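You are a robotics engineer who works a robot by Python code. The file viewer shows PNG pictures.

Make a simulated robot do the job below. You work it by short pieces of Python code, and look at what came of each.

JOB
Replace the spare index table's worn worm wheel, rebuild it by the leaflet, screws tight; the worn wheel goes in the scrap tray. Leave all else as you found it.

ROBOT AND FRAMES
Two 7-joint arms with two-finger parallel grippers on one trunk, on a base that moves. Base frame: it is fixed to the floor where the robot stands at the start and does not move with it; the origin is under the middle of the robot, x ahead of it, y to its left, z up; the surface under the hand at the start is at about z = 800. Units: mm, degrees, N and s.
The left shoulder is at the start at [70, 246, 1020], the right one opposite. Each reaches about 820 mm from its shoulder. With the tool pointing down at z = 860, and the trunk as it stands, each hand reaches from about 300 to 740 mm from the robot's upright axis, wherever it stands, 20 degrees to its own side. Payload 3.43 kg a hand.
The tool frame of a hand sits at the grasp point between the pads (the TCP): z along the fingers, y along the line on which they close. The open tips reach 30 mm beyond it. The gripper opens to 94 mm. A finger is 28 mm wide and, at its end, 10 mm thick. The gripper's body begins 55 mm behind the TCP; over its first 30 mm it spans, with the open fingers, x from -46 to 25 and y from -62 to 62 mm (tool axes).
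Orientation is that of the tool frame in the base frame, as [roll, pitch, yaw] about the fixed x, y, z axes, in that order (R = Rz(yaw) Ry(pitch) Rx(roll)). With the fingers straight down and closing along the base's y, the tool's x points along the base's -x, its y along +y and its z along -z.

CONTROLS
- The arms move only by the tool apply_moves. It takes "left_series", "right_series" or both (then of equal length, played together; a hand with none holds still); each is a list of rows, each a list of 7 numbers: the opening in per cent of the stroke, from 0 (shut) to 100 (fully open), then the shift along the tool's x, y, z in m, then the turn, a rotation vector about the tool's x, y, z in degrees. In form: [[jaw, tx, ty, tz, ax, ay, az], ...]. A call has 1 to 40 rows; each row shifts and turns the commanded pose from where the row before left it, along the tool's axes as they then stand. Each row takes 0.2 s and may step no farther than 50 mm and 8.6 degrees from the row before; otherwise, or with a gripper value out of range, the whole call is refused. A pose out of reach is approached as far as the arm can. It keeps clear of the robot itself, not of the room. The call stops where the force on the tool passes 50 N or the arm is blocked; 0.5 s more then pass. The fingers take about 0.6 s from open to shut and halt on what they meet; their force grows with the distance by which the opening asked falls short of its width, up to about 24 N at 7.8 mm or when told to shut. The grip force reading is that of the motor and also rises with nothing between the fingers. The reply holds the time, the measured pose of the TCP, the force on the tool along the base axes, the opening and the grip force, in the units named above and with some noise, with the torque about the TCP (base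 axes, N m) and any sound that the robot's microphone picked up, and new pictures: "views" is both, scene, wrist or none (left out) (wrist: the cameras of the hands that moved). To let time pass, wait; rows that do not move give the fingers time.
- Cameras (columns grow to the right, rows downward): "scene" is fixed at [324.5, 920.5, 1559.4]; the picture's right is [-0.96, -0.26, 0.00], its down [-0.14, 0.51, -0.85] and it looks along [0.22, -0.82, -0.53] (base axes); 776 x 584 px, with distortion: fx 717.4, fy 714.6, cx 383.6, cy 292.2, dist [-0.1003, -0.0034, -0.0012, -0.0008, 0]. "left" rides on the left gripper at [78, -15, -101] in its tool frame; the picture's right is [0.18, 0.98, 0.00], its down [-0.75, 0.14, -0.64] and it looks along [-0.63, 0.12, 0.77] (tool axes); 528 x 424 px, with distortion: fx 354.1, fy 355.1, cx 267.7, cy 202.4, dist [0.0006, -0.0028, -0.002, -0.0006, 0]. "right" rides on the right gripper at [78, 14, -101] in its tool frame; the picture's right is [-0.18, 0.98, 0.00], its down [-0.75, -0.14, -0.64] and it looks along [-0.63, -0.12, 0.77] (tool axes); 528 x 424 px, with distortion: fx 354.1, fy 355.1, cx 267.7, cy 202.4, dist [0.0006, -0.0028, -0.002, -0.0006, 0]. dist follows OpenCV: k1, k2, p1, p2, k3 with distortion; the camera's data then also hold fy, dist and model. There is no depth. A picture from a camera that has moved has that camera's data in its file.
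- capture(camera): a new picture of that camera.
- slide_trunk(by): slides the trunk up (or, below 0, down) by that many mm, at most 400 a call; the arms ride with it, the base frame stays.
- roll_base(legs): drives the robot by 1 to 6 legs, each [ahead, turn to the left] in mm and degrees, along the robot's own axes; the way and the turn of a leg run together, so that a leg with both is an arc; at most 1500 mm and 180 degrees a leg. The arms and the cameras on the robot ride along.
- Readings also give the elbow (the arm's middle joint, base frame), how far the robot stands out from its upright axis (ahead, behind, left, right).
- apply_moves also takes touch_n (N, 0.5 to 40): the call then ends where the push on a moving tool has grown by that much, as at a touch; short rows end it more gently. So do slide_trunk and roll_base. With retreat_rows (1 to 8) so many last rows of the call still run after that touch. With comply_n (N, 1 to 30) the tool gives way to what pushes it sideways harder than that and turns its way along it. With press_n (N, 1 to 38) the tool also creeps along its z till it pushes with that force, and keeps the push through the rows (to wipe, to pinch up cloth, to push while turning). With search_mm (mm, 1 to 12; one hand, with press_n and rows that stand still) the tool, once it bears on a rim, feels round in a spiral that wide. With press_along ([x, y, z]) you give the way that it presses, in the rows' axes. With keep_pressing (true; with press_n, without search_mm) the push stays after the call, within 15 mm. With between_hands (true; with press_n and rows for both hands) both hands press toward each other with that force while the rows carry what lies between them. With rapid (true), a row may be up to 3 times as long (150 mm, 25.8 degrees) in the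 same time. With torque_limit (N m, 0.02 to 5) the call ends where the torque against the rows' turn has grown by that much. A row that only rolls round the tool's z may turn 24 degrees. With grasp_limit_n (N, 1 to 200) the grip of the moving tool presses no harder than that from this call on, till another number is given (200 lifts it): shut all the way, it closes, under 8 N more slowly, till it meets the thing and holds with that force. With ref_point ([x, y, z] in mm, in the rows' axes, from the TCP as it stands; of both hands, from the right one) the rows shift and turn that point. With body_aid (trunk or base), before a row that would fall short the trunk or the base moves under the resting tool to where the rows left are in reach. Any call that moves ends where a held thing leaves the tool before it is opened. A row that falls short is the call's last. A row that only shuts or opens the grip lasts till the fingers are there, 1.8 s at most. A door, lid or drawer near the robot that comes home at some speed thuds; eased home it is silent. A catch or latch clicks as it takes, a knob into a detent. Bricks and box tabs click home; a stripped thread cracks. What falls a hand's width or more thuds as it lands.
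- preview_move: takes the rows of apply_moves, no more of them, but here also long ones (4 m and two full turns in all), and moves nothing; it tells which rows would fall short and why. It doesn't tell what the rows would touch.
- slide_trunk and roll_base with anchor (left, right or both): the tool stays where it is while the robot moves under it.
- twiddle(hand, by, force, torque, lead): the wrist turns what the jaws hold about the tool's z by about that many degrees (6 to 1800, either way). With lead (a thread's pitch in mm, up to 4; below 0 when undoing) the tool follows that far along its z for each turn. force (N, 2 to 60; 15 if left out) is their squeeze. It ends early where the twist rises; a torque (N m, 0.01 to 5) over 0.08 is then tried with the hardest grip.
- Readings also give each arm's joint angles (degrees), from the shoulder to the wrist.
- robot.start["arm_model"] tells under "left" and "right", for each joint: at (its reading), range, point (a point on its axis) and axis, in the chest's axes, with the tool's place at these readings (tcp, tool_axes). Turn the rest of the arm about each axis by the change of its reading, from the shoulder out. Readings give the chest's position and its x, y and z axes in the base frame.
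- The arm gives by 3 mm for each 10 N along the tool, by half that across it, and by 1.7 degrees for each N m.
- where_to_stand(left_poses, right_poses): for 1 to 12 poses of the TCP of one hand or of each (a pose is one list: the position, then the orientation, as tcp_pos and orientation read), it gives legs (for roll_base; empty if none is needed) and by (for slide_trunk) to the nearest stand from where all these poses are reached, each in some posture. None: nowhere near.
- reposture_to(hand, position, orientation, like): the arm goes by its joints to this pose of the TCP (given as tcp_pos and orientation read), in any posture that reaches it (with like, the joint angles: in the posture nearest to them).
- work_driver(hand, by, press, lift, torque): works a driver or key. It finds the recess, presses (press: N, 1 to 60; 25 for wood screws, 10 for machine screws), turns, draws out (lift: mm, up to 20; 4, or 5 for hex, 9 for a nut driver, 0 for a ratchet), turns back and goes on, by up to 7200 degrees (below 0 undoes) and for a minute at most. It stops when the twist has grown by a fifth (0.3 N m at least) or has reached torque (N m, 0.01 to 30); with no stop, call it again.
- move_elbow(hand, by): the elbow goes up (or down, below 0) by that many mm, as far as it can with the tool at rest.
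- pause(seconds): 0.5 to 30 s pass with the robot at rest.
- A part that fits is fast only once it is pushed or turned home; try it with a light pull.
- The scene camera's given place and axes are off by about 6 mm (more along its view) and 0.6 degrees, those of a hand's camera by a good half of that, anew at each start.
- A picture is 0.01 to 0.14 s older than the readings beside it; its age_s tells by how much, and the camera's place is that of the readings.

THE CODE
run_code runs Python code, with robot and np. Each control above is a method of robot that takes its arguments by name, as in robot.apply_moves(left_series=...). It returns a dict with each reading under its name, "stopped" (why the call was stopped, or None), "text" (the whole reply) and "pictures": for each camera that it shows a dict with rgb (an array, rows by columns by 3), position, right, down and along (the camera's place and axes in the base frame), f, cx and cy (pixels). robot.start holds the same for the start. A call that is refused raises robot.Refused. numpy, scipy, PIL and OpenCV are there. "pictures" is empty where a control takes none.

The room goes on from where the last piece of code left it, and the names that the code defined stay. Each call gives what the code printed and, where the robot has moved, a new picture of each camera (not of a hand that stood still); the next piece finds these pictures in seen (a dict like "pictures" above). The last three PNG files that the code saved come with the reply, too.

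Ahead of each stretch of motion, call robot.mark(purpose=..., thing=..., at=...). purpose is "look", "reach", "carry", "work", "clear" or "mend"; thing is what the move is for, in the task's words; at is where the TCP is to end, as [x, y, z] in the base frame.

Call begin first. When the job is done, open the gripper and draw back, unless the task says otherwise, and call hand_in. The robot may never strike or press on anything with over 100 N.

Request:
begin()

```text
The code runs in /workdir/runs/start0.
time_s: 0.0
left_tcp_pos: [479.7, 65.9, 1030.0]
left_orientation: [179.9, 0.0, 180.0]
left_ft_force: [0.5, 0.4, -0.6]
left_torque: [-0.01, 0.05, -0.01]
left_grip_width: 93.8
left_grip_force: 0.1
left_joint angles: [161.8, -3.3, 26.3, 88.7, 20.3, -87.5, 53.2]
left_elbow: [185.6, 215.2, 1288.1]
right_tcp_pos: [462.7, -336.9, 1069.1]
right_orientation: [-180.0, -0.1, -179.9]
right_ft_force: [-0.8, 0.1, -0.8]
right_torque: [-0.01, -0.03, 0.01]
right_grip_width: 94.1
right_grip_force: 0.1
right_joint angles: [169.6, -6.9, -20.4, 94.4, 38.3, -93.6, 6.9]
right_elbow: [146.1, -223.3, 1297.1]
trunk travel left (down, up): [-600.0, 240.0]
robot x, y, heading: [-1.4, -2.7, -0.0]
stands out: [539.0, 272.0, 309.0, 399.0]
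chest position: [0.6, 0.5, 1020.3]
chest axes: [[1.0, 0.0, -0.0001], [0.0, 1.0, 0.0001], [0.0001, -0.0001, 1.0]]
at 0 s; pictures: scene, right, left
```

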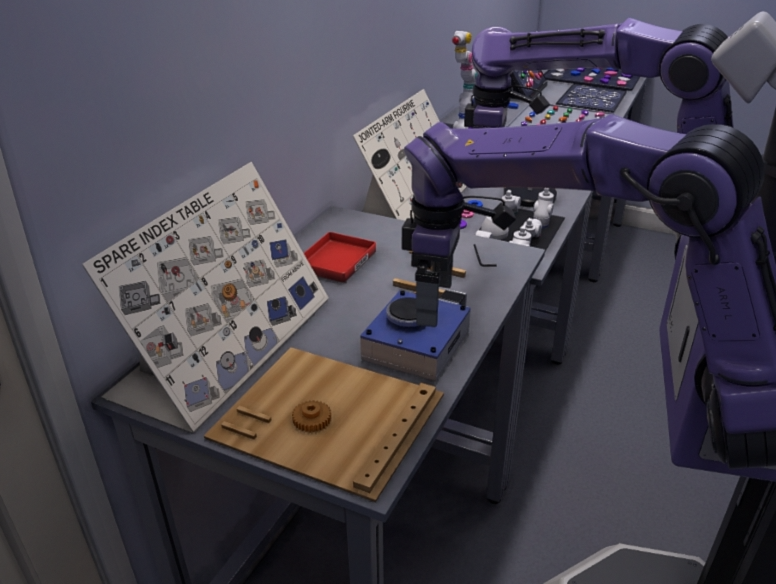

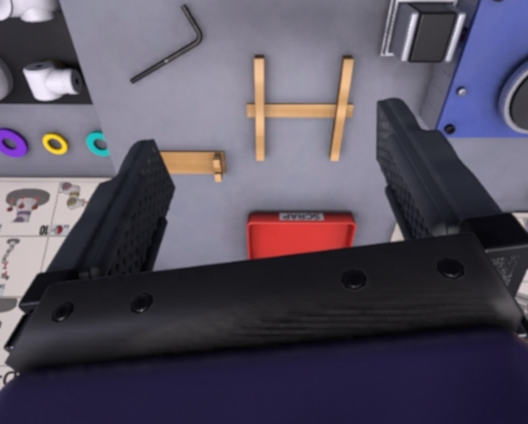

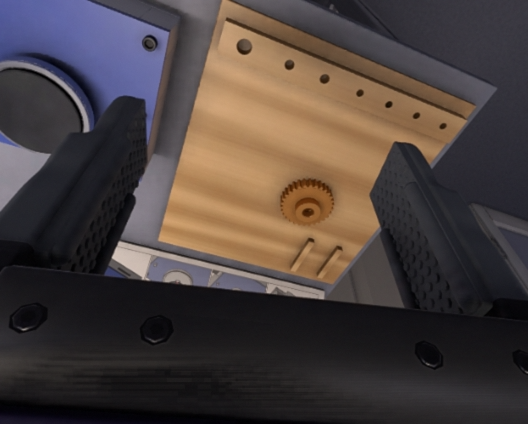

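```python
import numpy as np, cv2, os
from PIL import Image
print(robot.start.keys())
P=robot.start['pictures']
for k,v in P.items():
    print(k,{a:(b if a!='rgb' else b.shape) for a,b in v.items()})
print(robot.start['arm_model'])
print(os.listdir('.'))
def crop(rgb,x0,y0,x1,y1,s,name):
    im=Image.fromarray(rgb).crop((x0,y0,x1,y1)).resize((int((x1-x0)*s),int((y1-y0)*s)),Image.LANCZOS); im.save(name)
crop(P['scene']['rgb'],70,150,340,440,4.5,'a.png')
crop(P['scene']['rgb'],290,200,560,400,4.5,'b.png')
```

```text
dict_keys(['stopped', 'text', 'time_s', 'left_tcp_pos', 'left_orientation', 'left_ft_force', 'left_torque', 'left_grip_width', 'left_grip_force', 'left_joint angles', 'left_elbow', 'right_tcp_pos', 'right_orientation', 'right_ft_force', 'right_torque', 'right_grip_width', 'right_grip_force', 'right_joint angles', 'right_elbow', 'trunk travel left (down, up)', 'robot x, y, heading', 'stands out', 'chest position', 'chest axes', 'pictures', 'arm_model'])
scene {'position': array([ 324.5,  920.5, 1559.4]), 'right': array([-0.9649, -0.2627,  0.    ]), 'down': array([-0.1401,  0.5145, -0.846 ]), 'along': array([ 0.2223, -0.8163, -0.5332]), 'f': 717.4, 'cx': 383.6, 'cy': 292.2, 'fy': 714.6, 'dist': array([-0.1003, -0.0034, -0.0012, -0.0008,  0.    ]), 'model': 'radial', 'age_s': 0.104, 'rgb': (584, 776, 3)}
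right {'position': array([ 384.8, -323.9, 1170.8]), 'right': array([1.860e-01, 9.825e-01, 1.000e-04]), 'down': array([ 0.7536, -0.1427,  0.6416]), 'along': array([ 0.6305, -0.1192, -0.767 ]), 'f': 354.1, 'cx': 267.7, 'cy': 202.4, 'fy': 355.1, 'dist': array([ 0.0006, -0.0028, -0.002 , -0.0006,  0.    ]), 'model': 'radial', 'age_s': 0.05, 'rgb': (424, 528, 3)}
left {'position': array([ 399.9,   52.9, 1130. ]), 'right': array([-0.1857,  0.9826,  0.001 ]), 'down': array([0.7531, 0.1417, 0.6424]), 'along': array([ 0.6311,  0.1201, -0.7664]), 'f': 354.1, 'cx': 267.7, 'cy': 202.4, 'fy': 355.1, 'dist': array([ 0.0006, -0.0028, -0.002 , -0.0006,  0.    ]), 'model': 'radial', 'age_s': 0.032, 'rgb': (424, 528, 3)}
{'left': {'at': [161.79, -3.31, 26.3, 88.65, 20.26, -87.54, 53.16], 'range': [[-66.0, 170.0], [-23.0, 147.0], [-147.0, 147.0], [2.0, 144.0], [-164.0, 164.0], [-164.0, 164.0], [-172.0, 172.0]], 'point': [[69.9, 177.1, 0.1], [69.9, 246.4, 0.1], [97.0, 241.3, 82.4], [185.2, 216.5, 265.6], [284.9, 167.7, 263.8], [478.4, 66.8, 199.7], [478.4, 66.7, 144.7]], 'axis': [[0.0, -1.0, 0.0001], [-0.95, 0.0, 0.3123], [-0.3118, 0.0576, -0.9484], [0.4371, 0.895, -0.0893], [-0.8507, 0.4437, 0.2819], [-0.6931, -0.5193, 0.5], [-0.0005, 0.0002, 1.0]], 'slides': [False, False, False, False, False, False, False], 'tcp': [478.5, 66.7, 9.7], 'tool_axes': [[-1.0, -0.0002, -0.0005], [-0.0002, 1.0, -0.0002], [0.0005, -0.0002, -1.0]]}, 'right': {'at': [169.6, -6.9, -20.37, 94.37, 38.29, -93.65, 6.88], 'range': [[-66.0, 170.0], [-23.0, 147.0], [-147.0, 147.0], [2.0, 144.0], [-164.0, 164.0], [-164.0, 164.0], [-172.0, 172.0]], 'point': [[69.9, -177.0, 0.1], [69.9, -246.2, 0.1], [85.4, -235.8, 84.9], [149.3, -221.6, 279.0], [254.5, -256.7, 286.0], [462.2, -337.2, 240.0], [462.2, -337.2, 185.0]], 'axis':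 [[0.0, -1.0, 0.0001], [0.9836, 0.0, -0.1804], [0.1791, 0.1203, 0.9765], [0.322, 0.9307, -0.1737], [0.9133, -0.3537, -0.2021], [0.1041, -0.8597, -0.5001], [0.0004, 0.0, -1.0]], 'slides': [False, False, False, False, False, False, False], 'tcp': [462.2, -337.2, 50.0], 'tool_axes': [[-1.0, -0.0001, -0.0004], [-0.0001, 1.0, 0.0], [0.0004, 0.0, -1.0]]}}
['now.json', '.link', '.new', '.mark', '.shown', 'printed.txt', 'pics']
at 0 s; pictures: a.png, b.png
```

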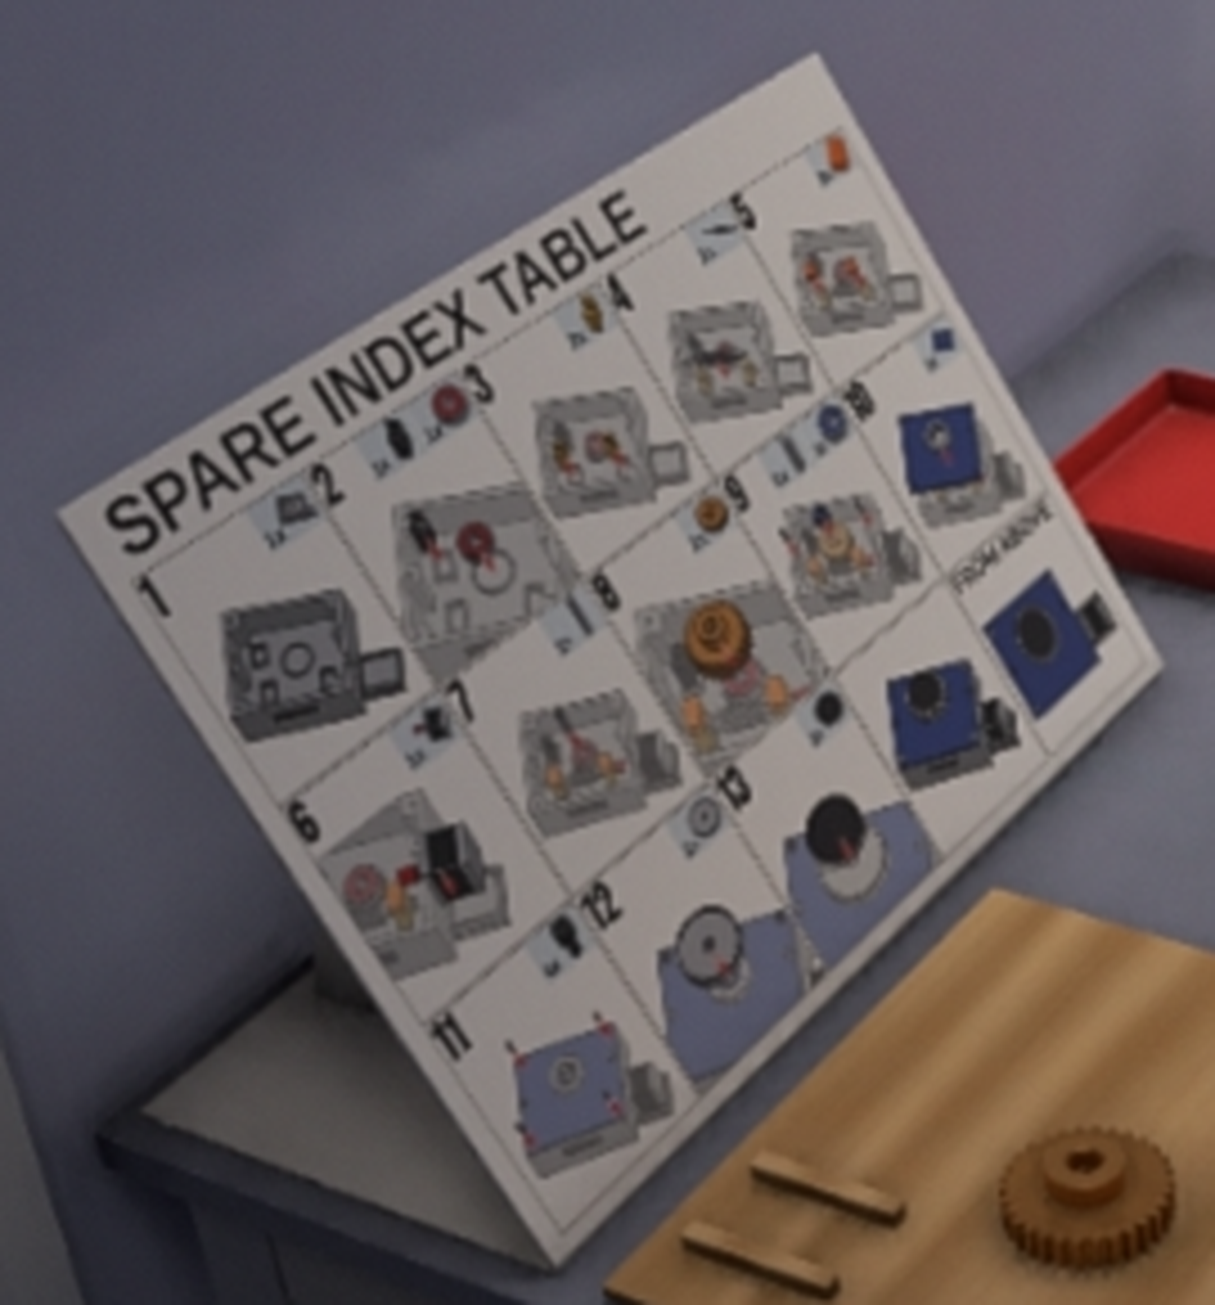

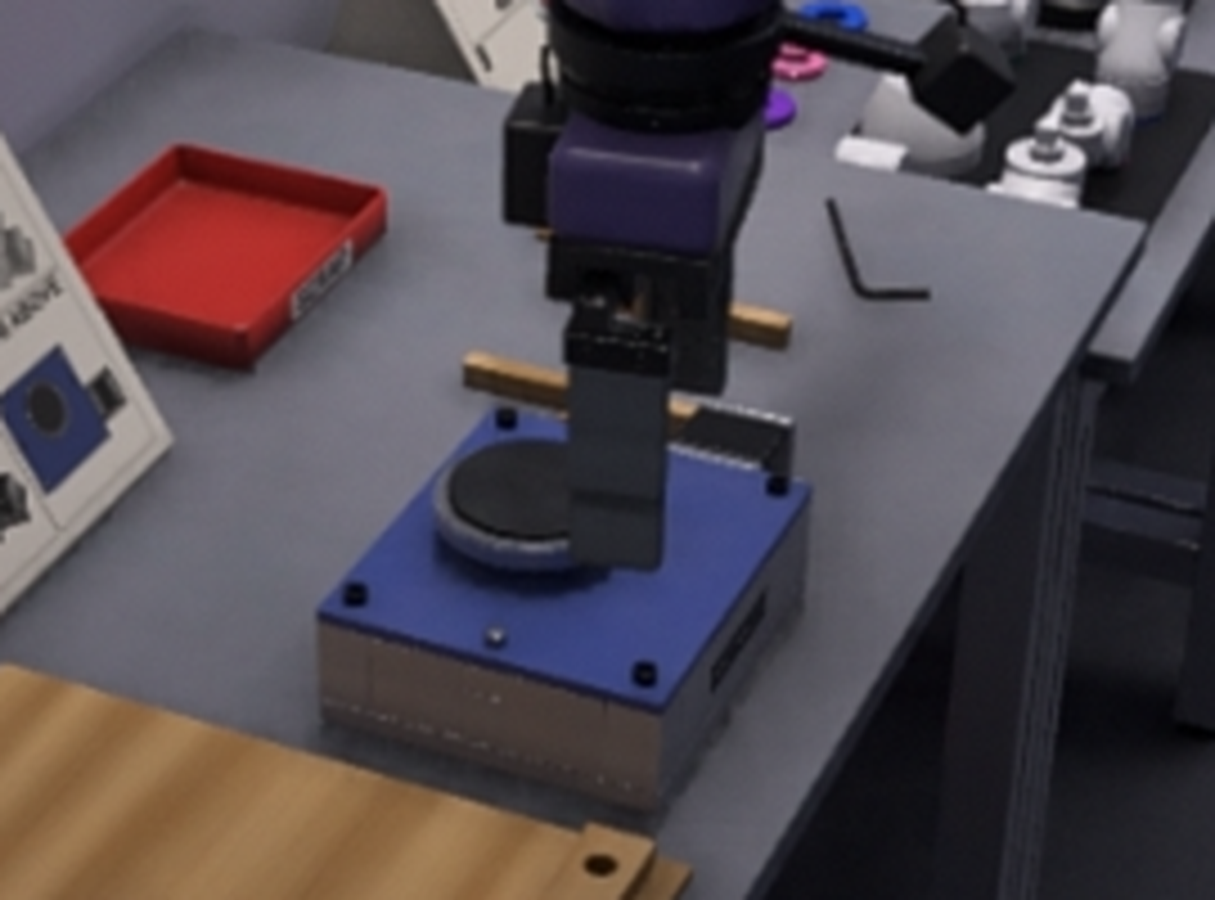

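```python
from scipy.spatial.transform import Rotation as Rot
def cap(c,n=1):
    acc=None
    for i in range(n):
        r=robot.capture(camera=c); p=r['pictures'][c]
        acc=p['rgb'].astype(float) if acc is None else acc+p['rgb']
    p=dict(p); p['rgb']=np.clip(acc/n+.5,0,255).astype(np.uint8); p['f32']=(acc/n).astype(np.float32)
    return p
def Kof(p): return np.array([[p['f'],0,p['cx']],[0,p['fy'],p['cy']],[0,0,1]])
def ray(p,u,v):
    xy=cv2.undistortPoints(np.array([[[u,v]]],float),Kof(p),np.array(p['dist'],float))[0,0]
    d=xy[0]*p['right']+xy[1]*p['down']+p['along']; return d/np.linalg.norm(d)
def hit(p,u,v,z):
    d=ray(p,u,v); return p['position']+d*(z-p['position'][2])/d[2]
def proj(p,X):
    X=np.atleast_2d(np.array(X,float)); Rm=np.array([p['right'],p['down'],p['along']])
    Y=(X-p['position'])@Rm.T
    return cv2.projectPoints(Y,np.zeros(3),np.zeros(3),Kof(p),np.array(p['dist'],float))[0][:,0]
def tri(obs):
    A=np.zeros((3,3));b=np.zeros(3)
    for p,u,v in obs:
        d=ray(p,u,v);M=np.eye(3)-np.outer(d,d);A+=M;b+=M@p['position']
    X=np.linalg.solve(A,b)
    return X,[np.round(proj(p,X)[0]-[u,v],1) for p,u,v in obs]
def ortho(p,x0,x1,y0,y1,z,s,name=None,grid=20,gain=1):
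    # up = +x, left = +y
    xs=np.arange(x1,x0,-1/s); ys=np.arange(y1,y0,-1/s)
    XX,YY=np.meshgrid(xs,ys,indexing='ij')
    X=np.stack([XX.ravel(),YY.ravel(),np.full(XX.size,z)],1)
    Rm=np.array([p['right'],p['down'],p['along']]);Y=(X-p['position'])@Rm.T
    a=Y[:,0]/Y[:,2];b=Y[:,1]/Y[:,2];r2=a*a+b*b;k1,k2,p1,p2,k3=p['dist']
    f=1+k1*r2+k2*r2*r2
    u=(a*f+2*p1*a*b+p2*(r2+2*a*a))*p['f']+p['cx'];v=(b*f+p1*(r2+2*b*b)+2*p2*a*b)*p['fy']+p['cy']
    im=cv2.remap(p['rgb'],u.reshape(XX.shape).astype(np.float32),v.reshape(XX.shape).astype(np.float32),cv2.INTER_CUBIC)
    im=np.clip(im*float(gain),0,255).astype(np.uint8)
    if grid:
        for x in np.arange(np.ceil(x0/grid)*grid,x1,grid):
            r=int((x1-x)*s);cv2.line(im,(0,r),(14,r),(255,255,0),1);cv2.putText(im,str(int(x)),(16,r+4),0,.4,(255,255,0),1)
            for y in np.arange(np.ceil(y0/grid)*grid,y1,grid):
                cv2.circle(im,(int((y1-y)*s),r),1,(255,255,0),-1)
        for y in np.arange(np.ceil(y0/grid)*grid,y1,grid):
            c=int((y1-y)*s);cv2.line(im,(c,0),(c,10),(255,255,0),1);cv2.putText(im,str(int(y)),(c-14,22),0,.4,(255,255,0),1)
    if name: Image.fromarray(im).save(name)
    return im
S0=cap('scene',12);L0=cap('left',6);R0=cap('right',6)
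src=np.float32([[70+58/4.5,150+512/4.5],[70+817/4.5,150+52/4.5],[70+1163/4.5,150+665/4.5],[70+555/4.5,150+1272/4.5]])
H=cv2.getPerspectiveTransform(src,np.float32([[0,0],[1500,0],[1500,1050],[0,1050]]))
w=cv2.warpPerspective(S0['f32'],H,(1500,1050),flags=cv2.INTER_LANCZOS4)
Image.fromarray(np.clip(w*1.45,0,255).astype(np.uint8)).save('a.png')
ortho(S0,280,900,-600,480,800,1.4,'b.png',50,1.3)
crop(R0['rgb'],100,0,528,260,3,'c.png')
```

```text
at 0 s; pictures: a.png, b.png, c.png
```

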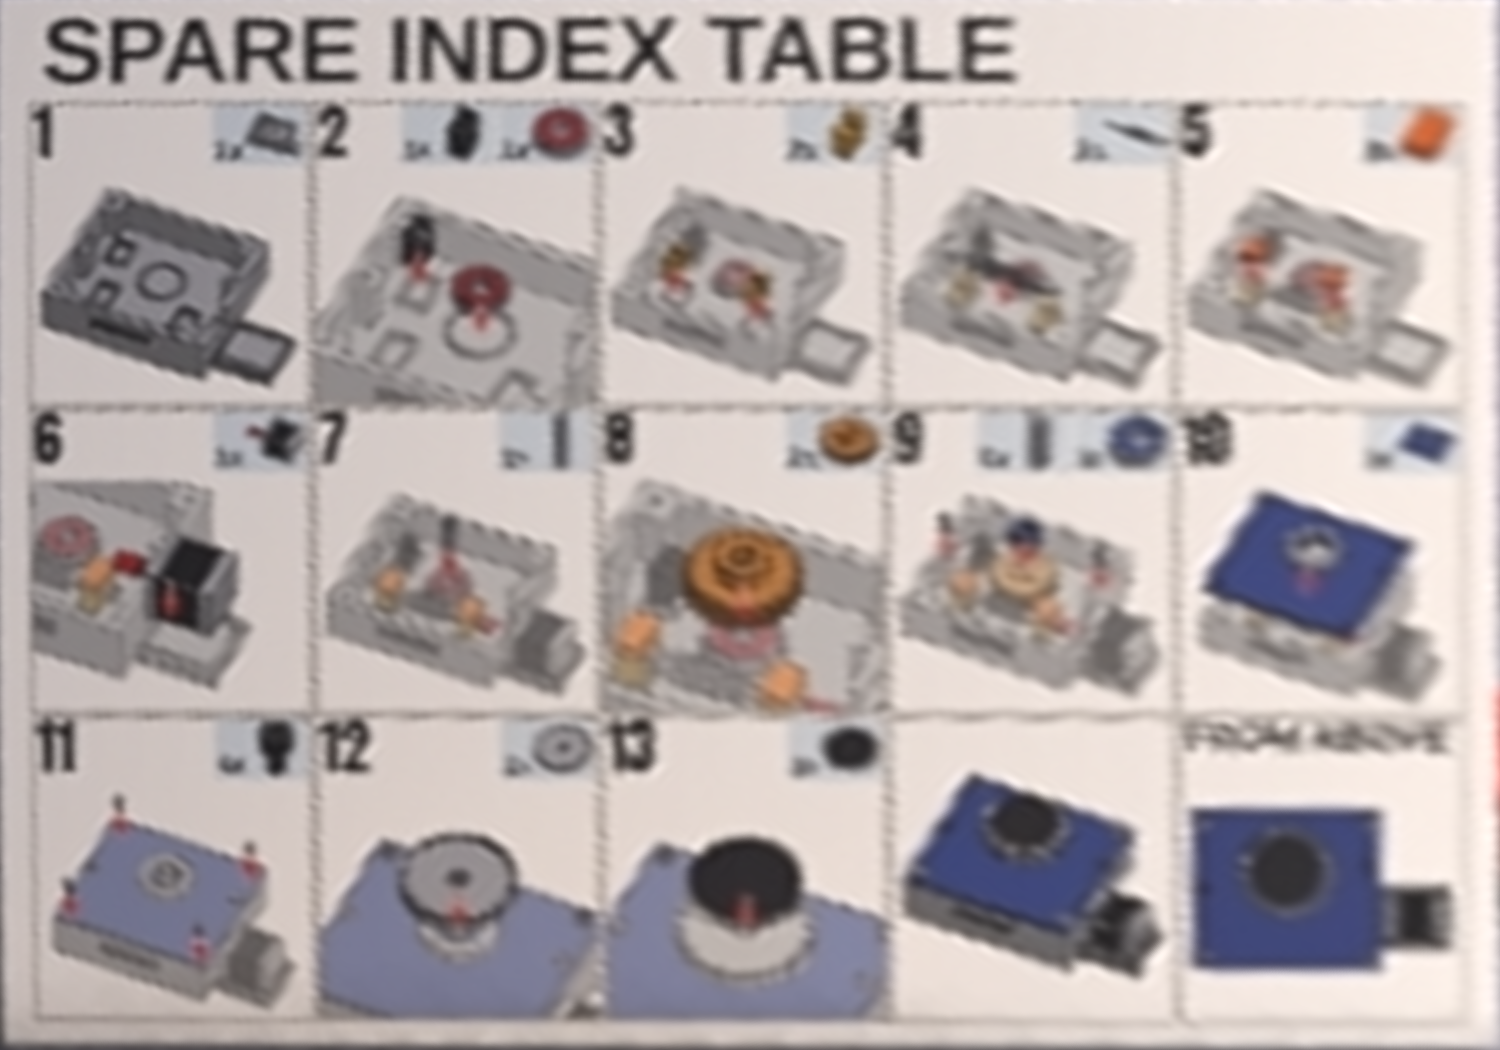

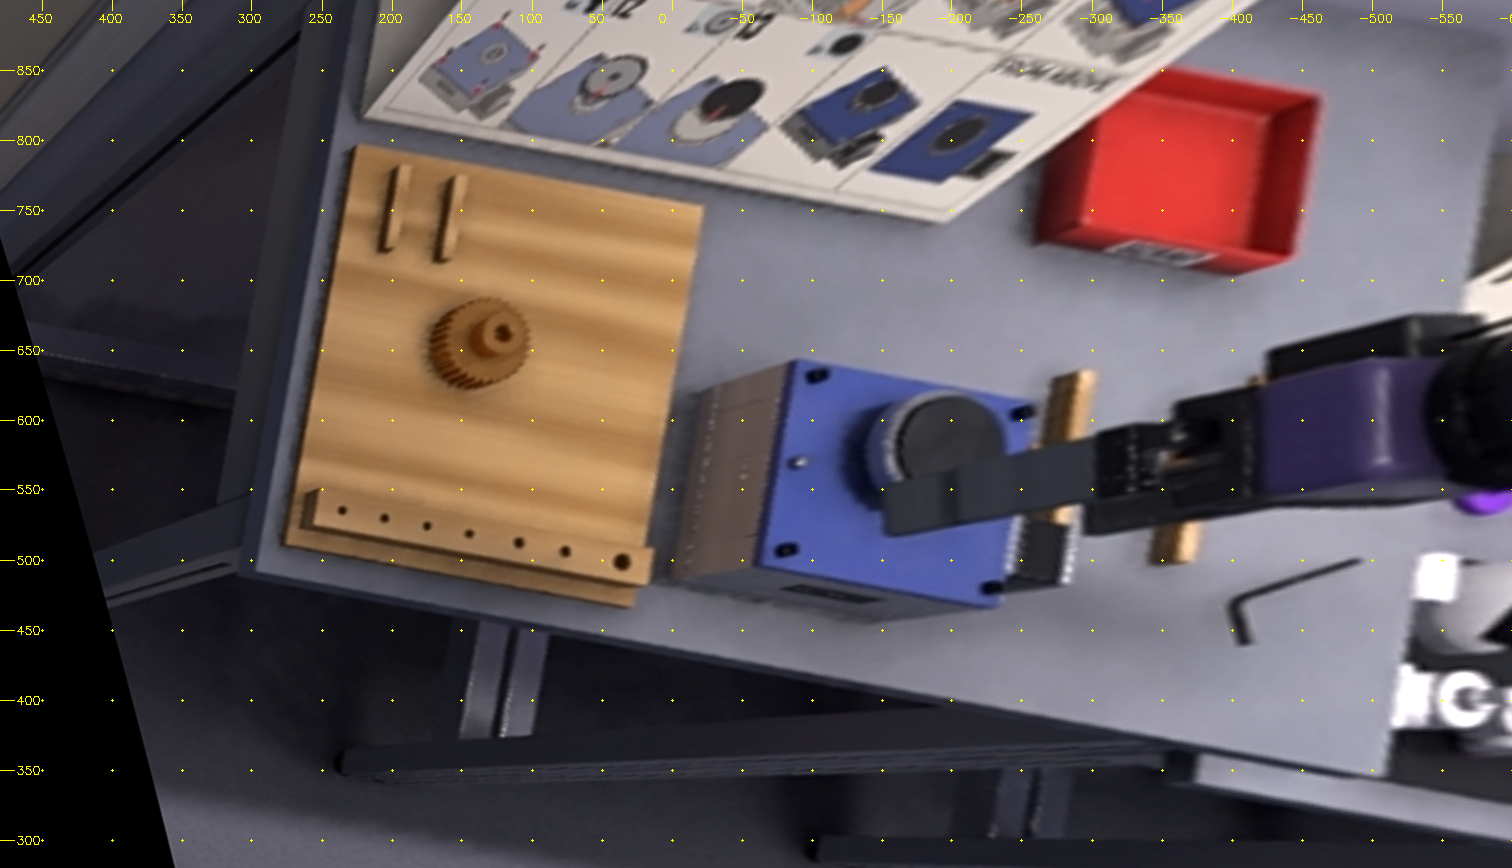

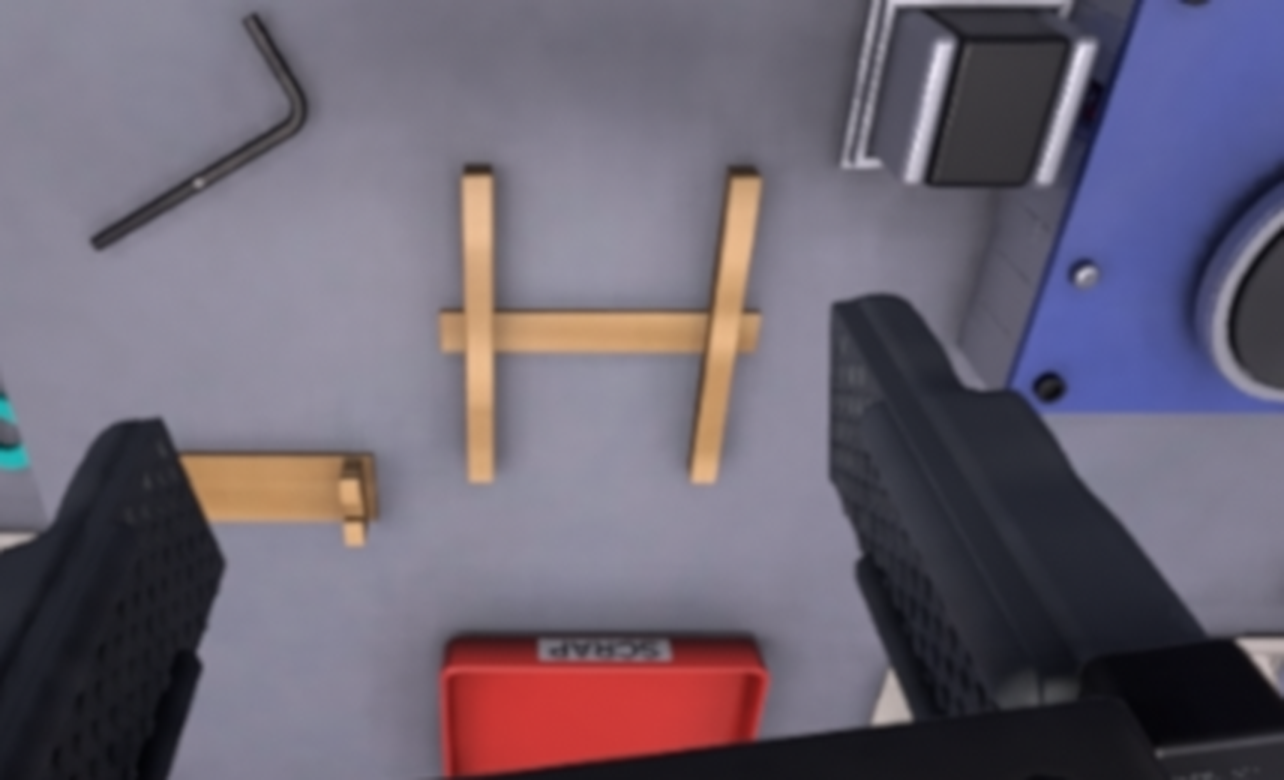

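```python
def cropg(rgb,x0,y0,x1,y1,s,name,g=10,gain=1.0):
    a=cv2.resize(rgb[y0:y1,x0:x1],None,fx=s,fy=s,interpolation=cv2.INTER_LANCZOS4)
    a=np.ascontiguousarray(np.clip(255*(a/255.)**(1/gain),0,255).astype(np.uint8))
    for x in range(-(-x0//g)*g,x1,g):
        c=int((x-x0+.5)*s);cv2.line(a,(c,0),(c,8),(255,255,0),1);cv2.putText(a,str(x),(c-12,20),0,.38,(255,255,0),1)
    for y in range(-(-y0//g)*g,y1,g):
        r=int((y-y0+.5)*s);cv2.line(a,(0,r),(8,r),(255,255,0),1);cv2.putText(a,str(y),(10,r+4),0,.38,(255,255,0),1)
    if name: Image.fromarray(a).save(name)
    return a
cropg(S0['rgb'],345,225,505,385,7,'a.png',10,1.5)
cropg(L0['rgb'],0,0,500,300,3,'b.png',20,1.2)
cropg(R0['rgb'],0,0,264,212,5,'c.png',20,1.2)
```

```text
at 0 s; pictures: a.png, b.png, c.png
```

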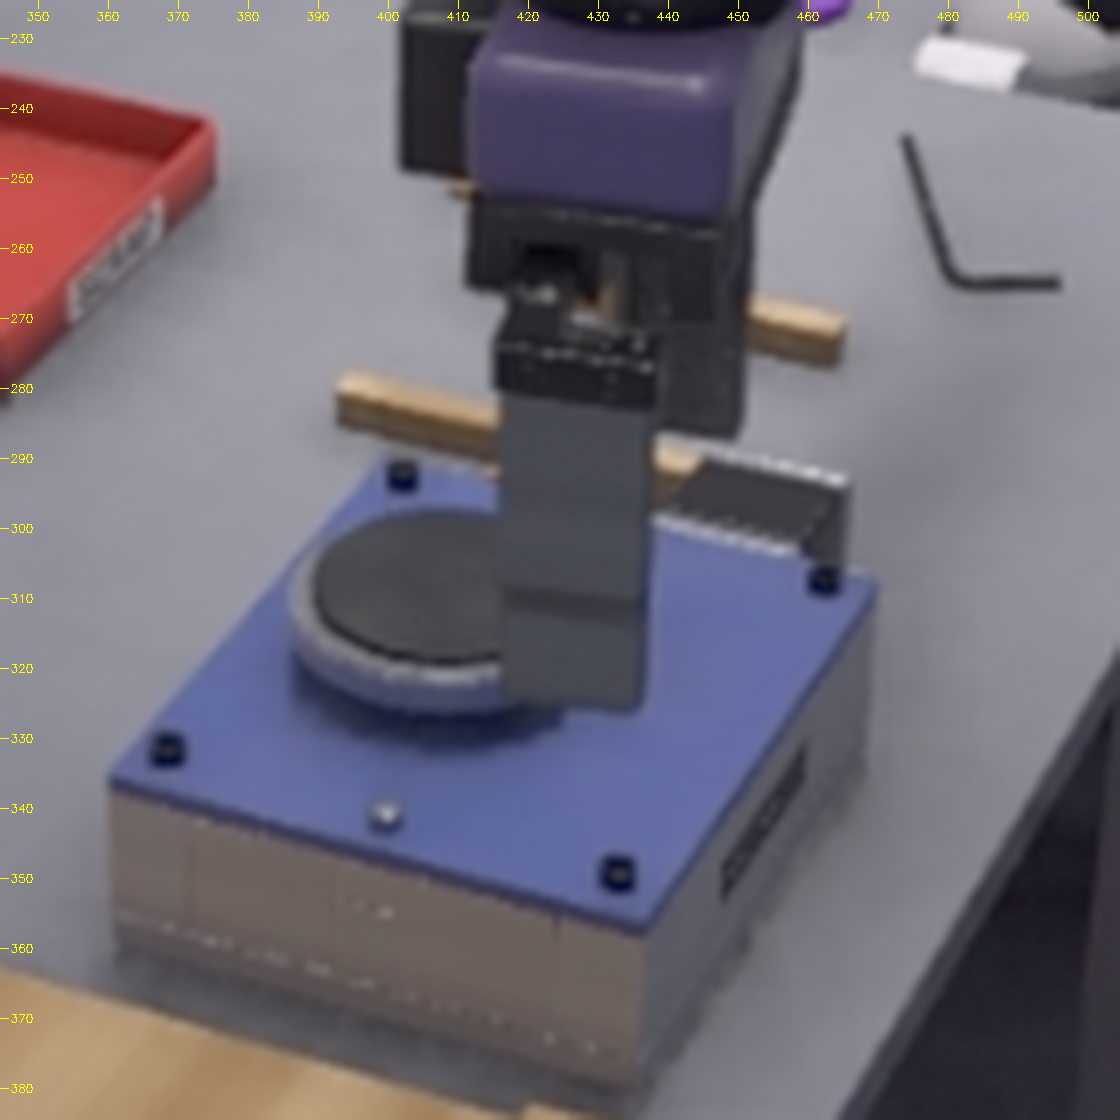

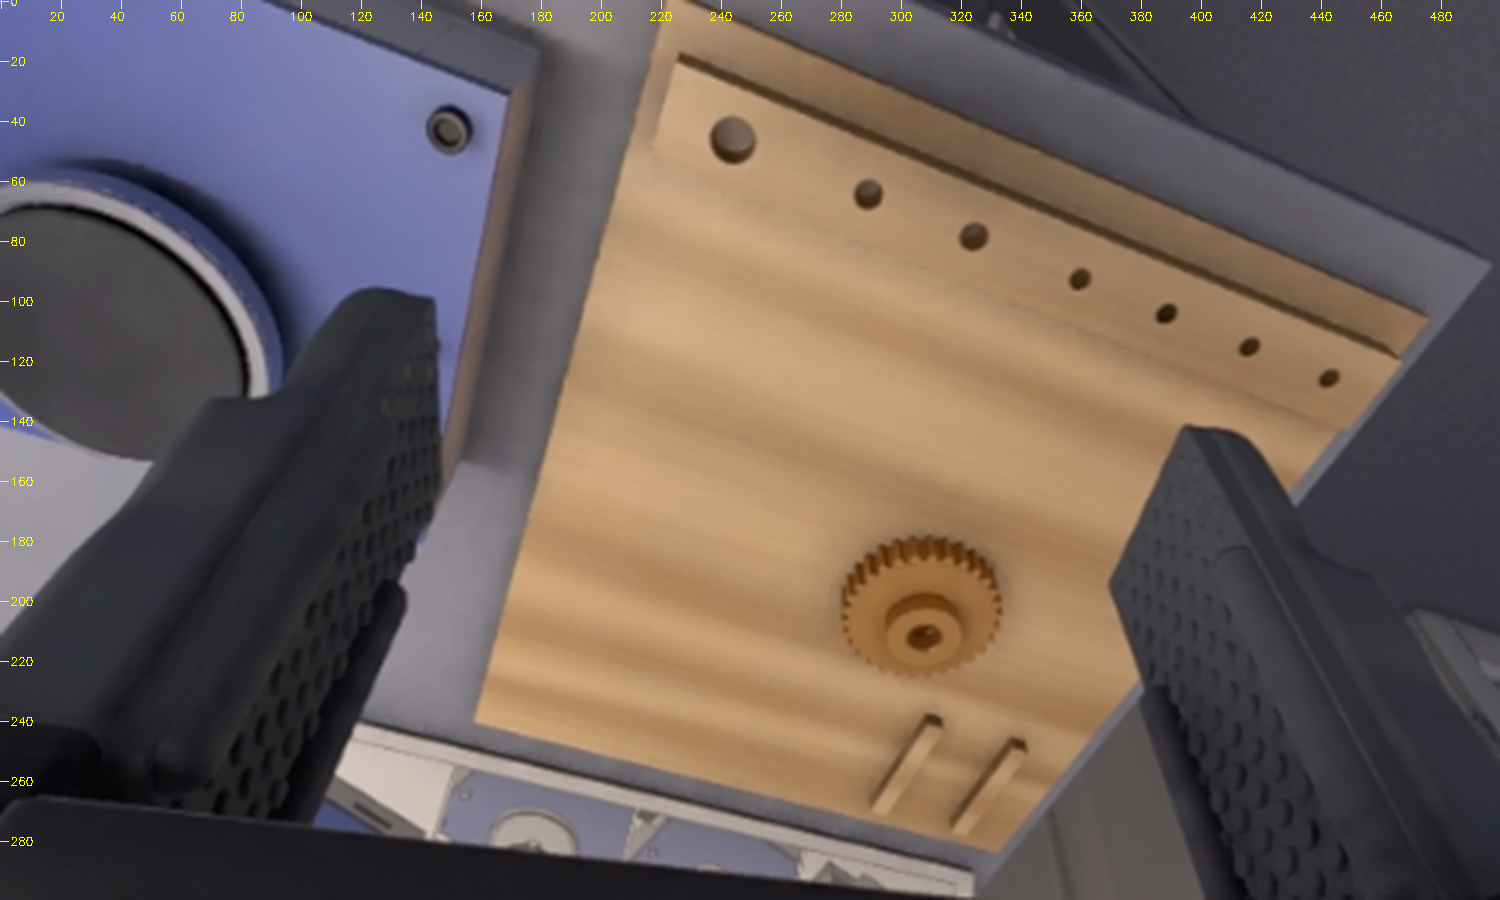

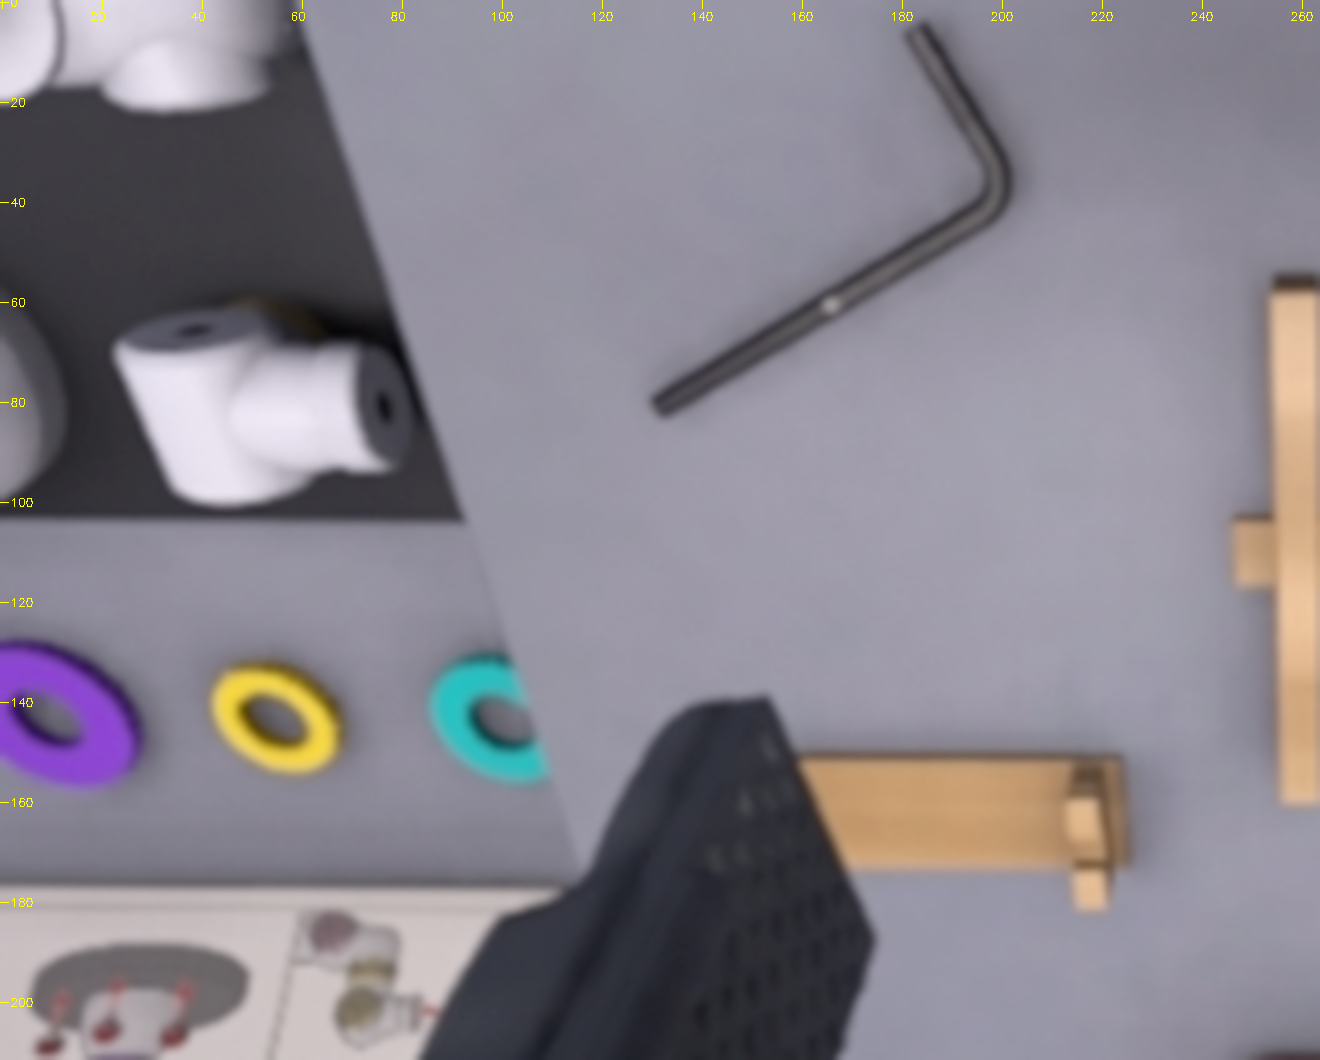

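```python
np.set_printoptions(precision=1,suppress=True,linewidth=150)
cropg(S0['rgb'],195,340,455,505,5.5,'a.png',10,1.3)
cropg(R0['rgb'],230,0,528,180,5,'b.png',10,1.2)
print('screw NL',tri([(S0,432.8,348.5),(L0,149,43.3)]))
print('key long tip',tri([(S0,474,244),(R0,131,81)]))
print('key short tip',tri([(S0,496,265),(R0,182.5,5.5)]))
print('key bend',tri([(S0,481,264.3),(R0,199.5,38)]))
print('screw FR',tri([(S0,402,291.5),(R0,449.5,129)]))
print('rail far',tri([(S0,393.5,279),(R0,335,160.5)]))
```

```text
screw NL (array([495.8, -19.8, 848.5]), [array([0.2, 0.1]), array([-0.1,  0.7])])
key long tip (array([ 499.8, -494. ,  797.7]), [array([0.2, 0.1]), array([0.2, 0.6])])
key short tip (array([ 440.9, -416.1,  796.2]), [array([-0.3, -0.1]), array([-0.1, -0.6])])
key bend (array([ 471.6, -409. ,  797. ]), [array([-0.1, -0. ]), array([ 0., -0.])])
screw FR (array([ 587.9, -176.2,  850.5]), [array([-0.1, -0.1]), array([ 0. , -0.1])])
rail far (array([ 633.3, -287.3,  806.3]), [array([-0.4, -0.3]), array([ 0. , -0.7])])
at 0 s; pictures: a.png, b.png
```

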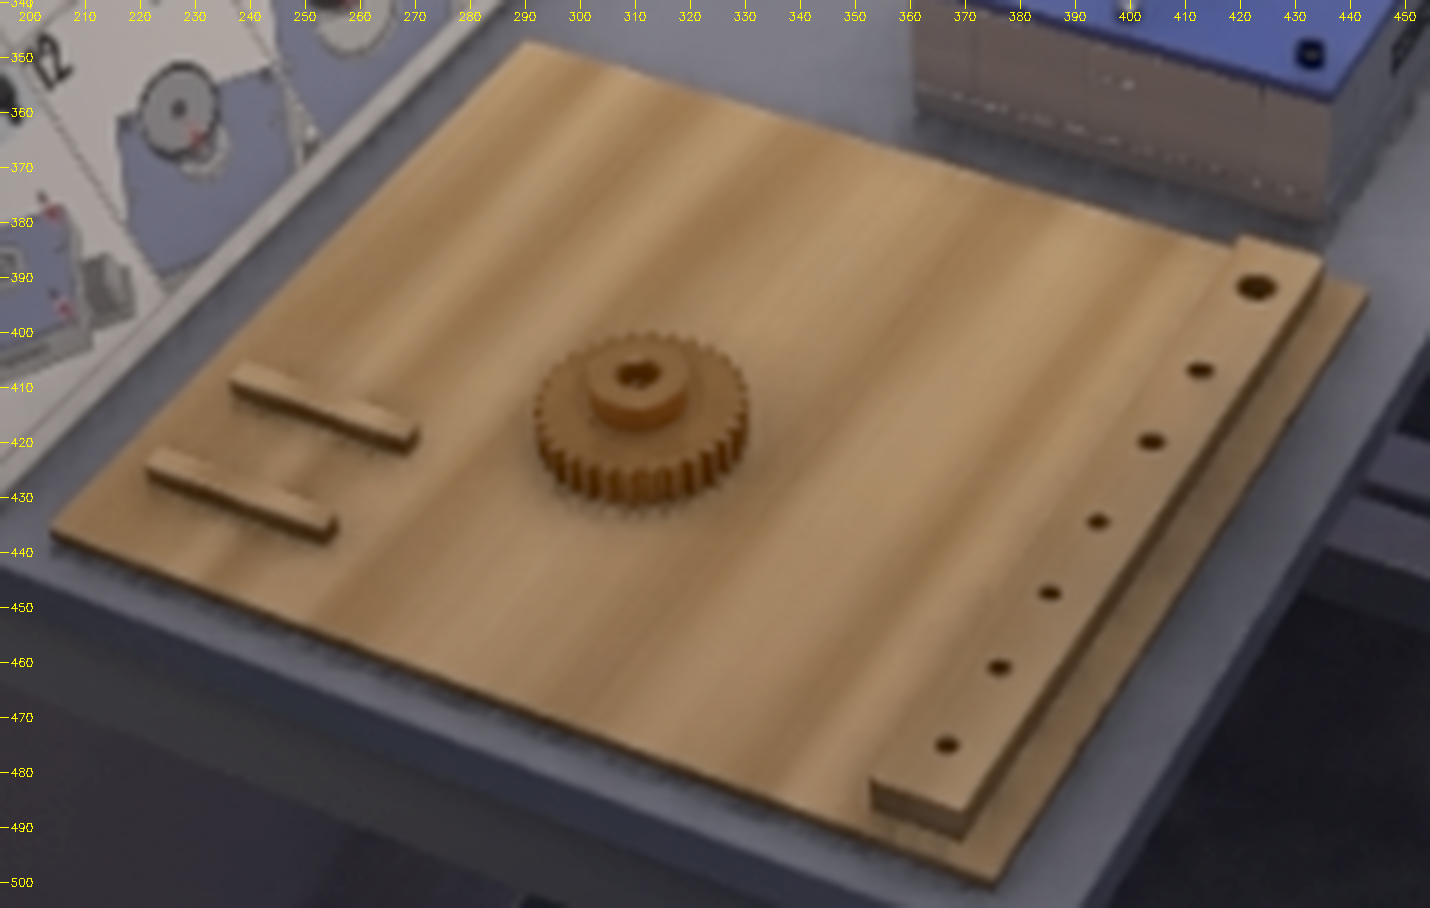

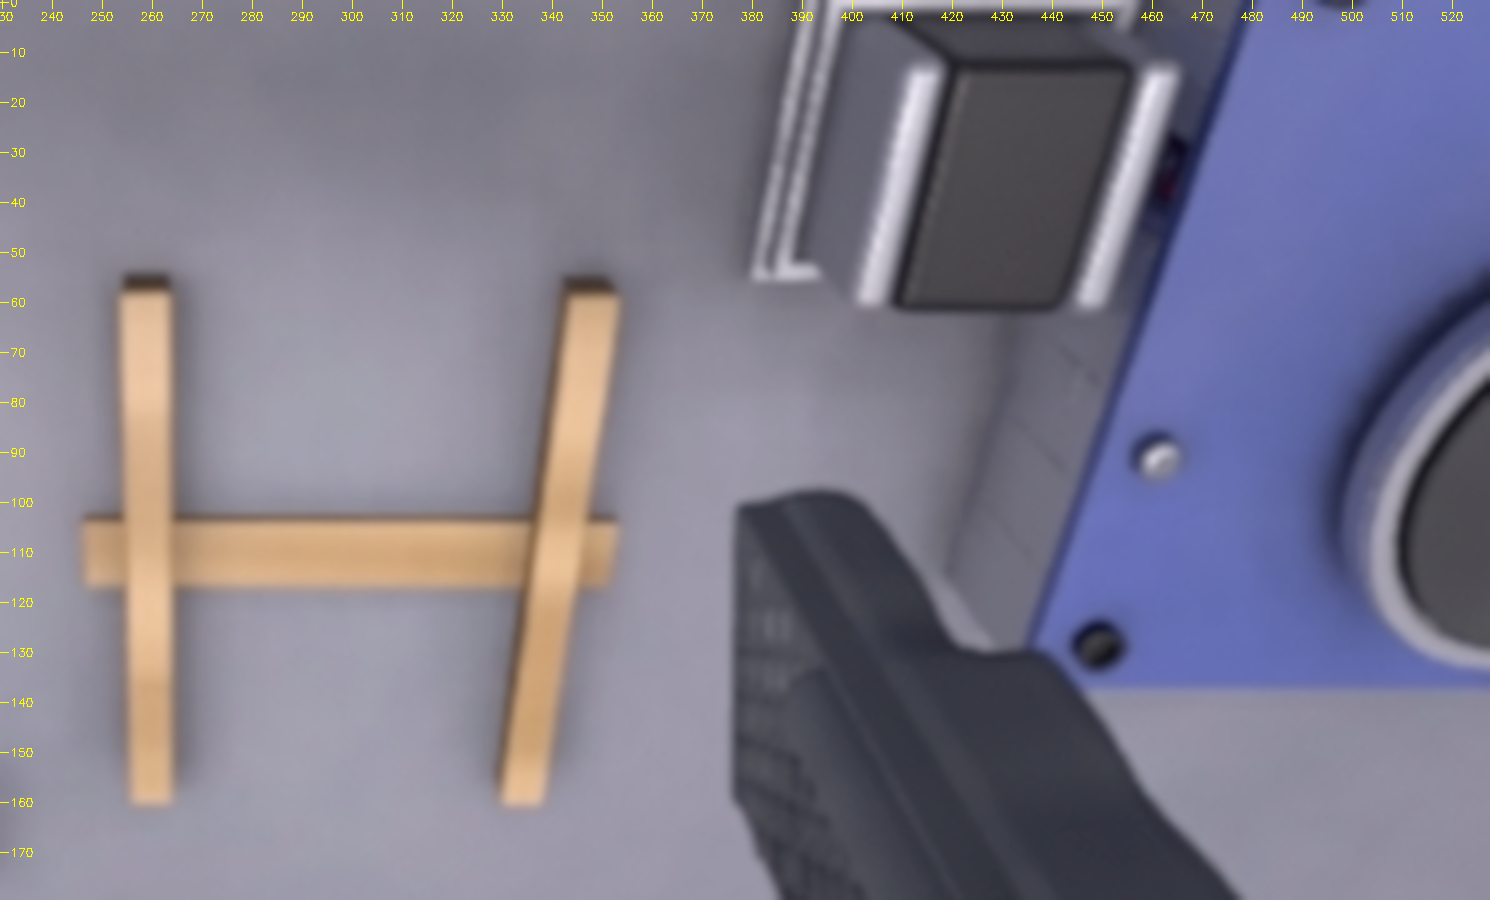

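```python
print('wheel hub',tri([(S0,310.5,407.7),(L0,307.5,211.5)]))
hs=[((423,391.7),(243.7,46.3)),((412.8,407),(288.8,64.3)),((403.8,419.8),(324,78.3)),((394.2,434.5),(359.3,92.5)),((385.3,447.4),(388,104)),((376.2,461),(415.7,115)),((366.5,475),(442.3,125.5))]
for a,b in hs: print('hole',tri([(S0,*a),(L0,*b)]))
for a,b in [((237.5,407),(292.7,270)),((269.5,418),(310.5,241)),((222,423),(319.5,276.5)),((254.7,434),(339,249.5))]: print('rail',tri([(S0,*a),(L0,*b)]))
for a,b in [((290,347),(157.5,240)),((203.5,436),(333,283)),((375.5,499.5),(476,106))]: print('board',tri([(S0,*a),(L0,*b)]))
print('cover NL',tri([(S0,437,356.3),(L0,169.5,32)]))
for n,(u,v) in dict(FL=(368.3,330.5),NR=(462.3,306.5),NL=(432.8,348.5),FR=(402,291.5),pinL=(399.5,340.5)).items(): print(n,hit(S0,u,v,849.5))
for n,(u,v) in dict(FL=(360,335.5),NR=(470,307),NL=(437,356.3)).items(): print('cover',n,hit(S0,u,v,843.5))
print('trunk front',[hit(S0,668,462,z) for z in (600,700,800)])
d=ortho(S0,470,660,-200,0,862,4,None,20,1.3);e=ortho(L0,470,660,-200,0,862,4,None,20,1.3);f=ortho(R0,470,660,-200,0,862,4,None,20,1.3)
Image.fromarray(np.hstack([d,np.maximum(e,f)])).save('a.png')
D=lambda x,y,z,yaw=180:[x,y,z,180,0,yaw]
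print(robot.where_to_stand(left_poses=[D(750,180,850),D(588,-176,955,150),D(470,-154,955,150),D(570,-100,880)],right_poses=[D(540,235,850,230),D(650,135,850,220),D(760,-330,860),D(487,-455,830,110),D(470,-154,875)])['text'])
```

```text
wheel hub (array([652.2, 147.7, 826.8]), [array([-0.8, -0.9]), array([ 0.6, -1.5])])
hole (array([495.5,  50.3, 812.4]), [array([0.3, 0.1]), array([-0.1,  0.7])])
hole (array([502.6,  91.5, 813.2]), [array([0.2, 0.1]), array([-0.1,  0.6])])
hole (array([508.6, 125.2, 814.5]), [array([0.4, 0.2]), array([-0.2,  0.8])])
hole (array([514.7, 160.7, 815.2]), [array([0.2, 0.1]), array([-0.1,  0.4])])
hole (array([520.2, 191. , 815.8]), [array([0.2, 0.1]), array([-0.2,  0.5])])
hole (array([525.4, 221.3, 816.4]), [array([0.2, 0.1]), array([-0.2,  0.4])])
hole (array([530.8, 251.5, 817.2]), [array([0.3, 0.1]), array([-0.2,  0.5])])
rail (array([771.1, 160. , 812.1]), [array([-1.2, -1.7]), array([ 0.9, -2.2])])
rail (array([712.8, 169.5, 810.9]), [array([-1.1, -1.4]), array([ 0.8, -1.9])])
rail (array([778.3, 200.5, 812. ]), [array([-1.2, -1.7]), array([ 0.9, -2.1])])
rail (array([719.8, 210. , 812.3]), [array([-1.2, -1.4]), array([ 0.8, -2. ])])
board (array([756.6, -25.5, 800.9]), [array([-1.1, -1.9]), array([ 1.5, -2.7])])
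board (array([797.3, 227.6, 804.9]), [array([-1.3, -1.9]), array([ 0.9, -2.2])])
board (array([509.9, 280.9, 805.4]), [array([0.1, 0. ]), array([-0.1,  0.1])])
cover NL (array([485.7,  -5.4, 845. ]), [array([0.1, 0. ]), array([-0. ,  0.4])])
FL [613.3 -40.4 849.5]
NR [ 470.9 -156.7  849.5]
NL [496.  -18.7 849.5]
FR [ 588.1 -177.7  849.5]
pinL [554.7 -26.1 849.5]
cover FL [625.3 -30.5 843.5]
cover NR [ 458.3 -167.9  843.5]
cover NL [486.4  -7.4 843.5]
trunk front [array([  59.9, -114.5,  600. ]), array([ 87.5,  -6.6, 700. ]), array([115.1, 101.3, 800. ])]
legs: None
by: None
at 0 s; pictures: scene, a.png
```

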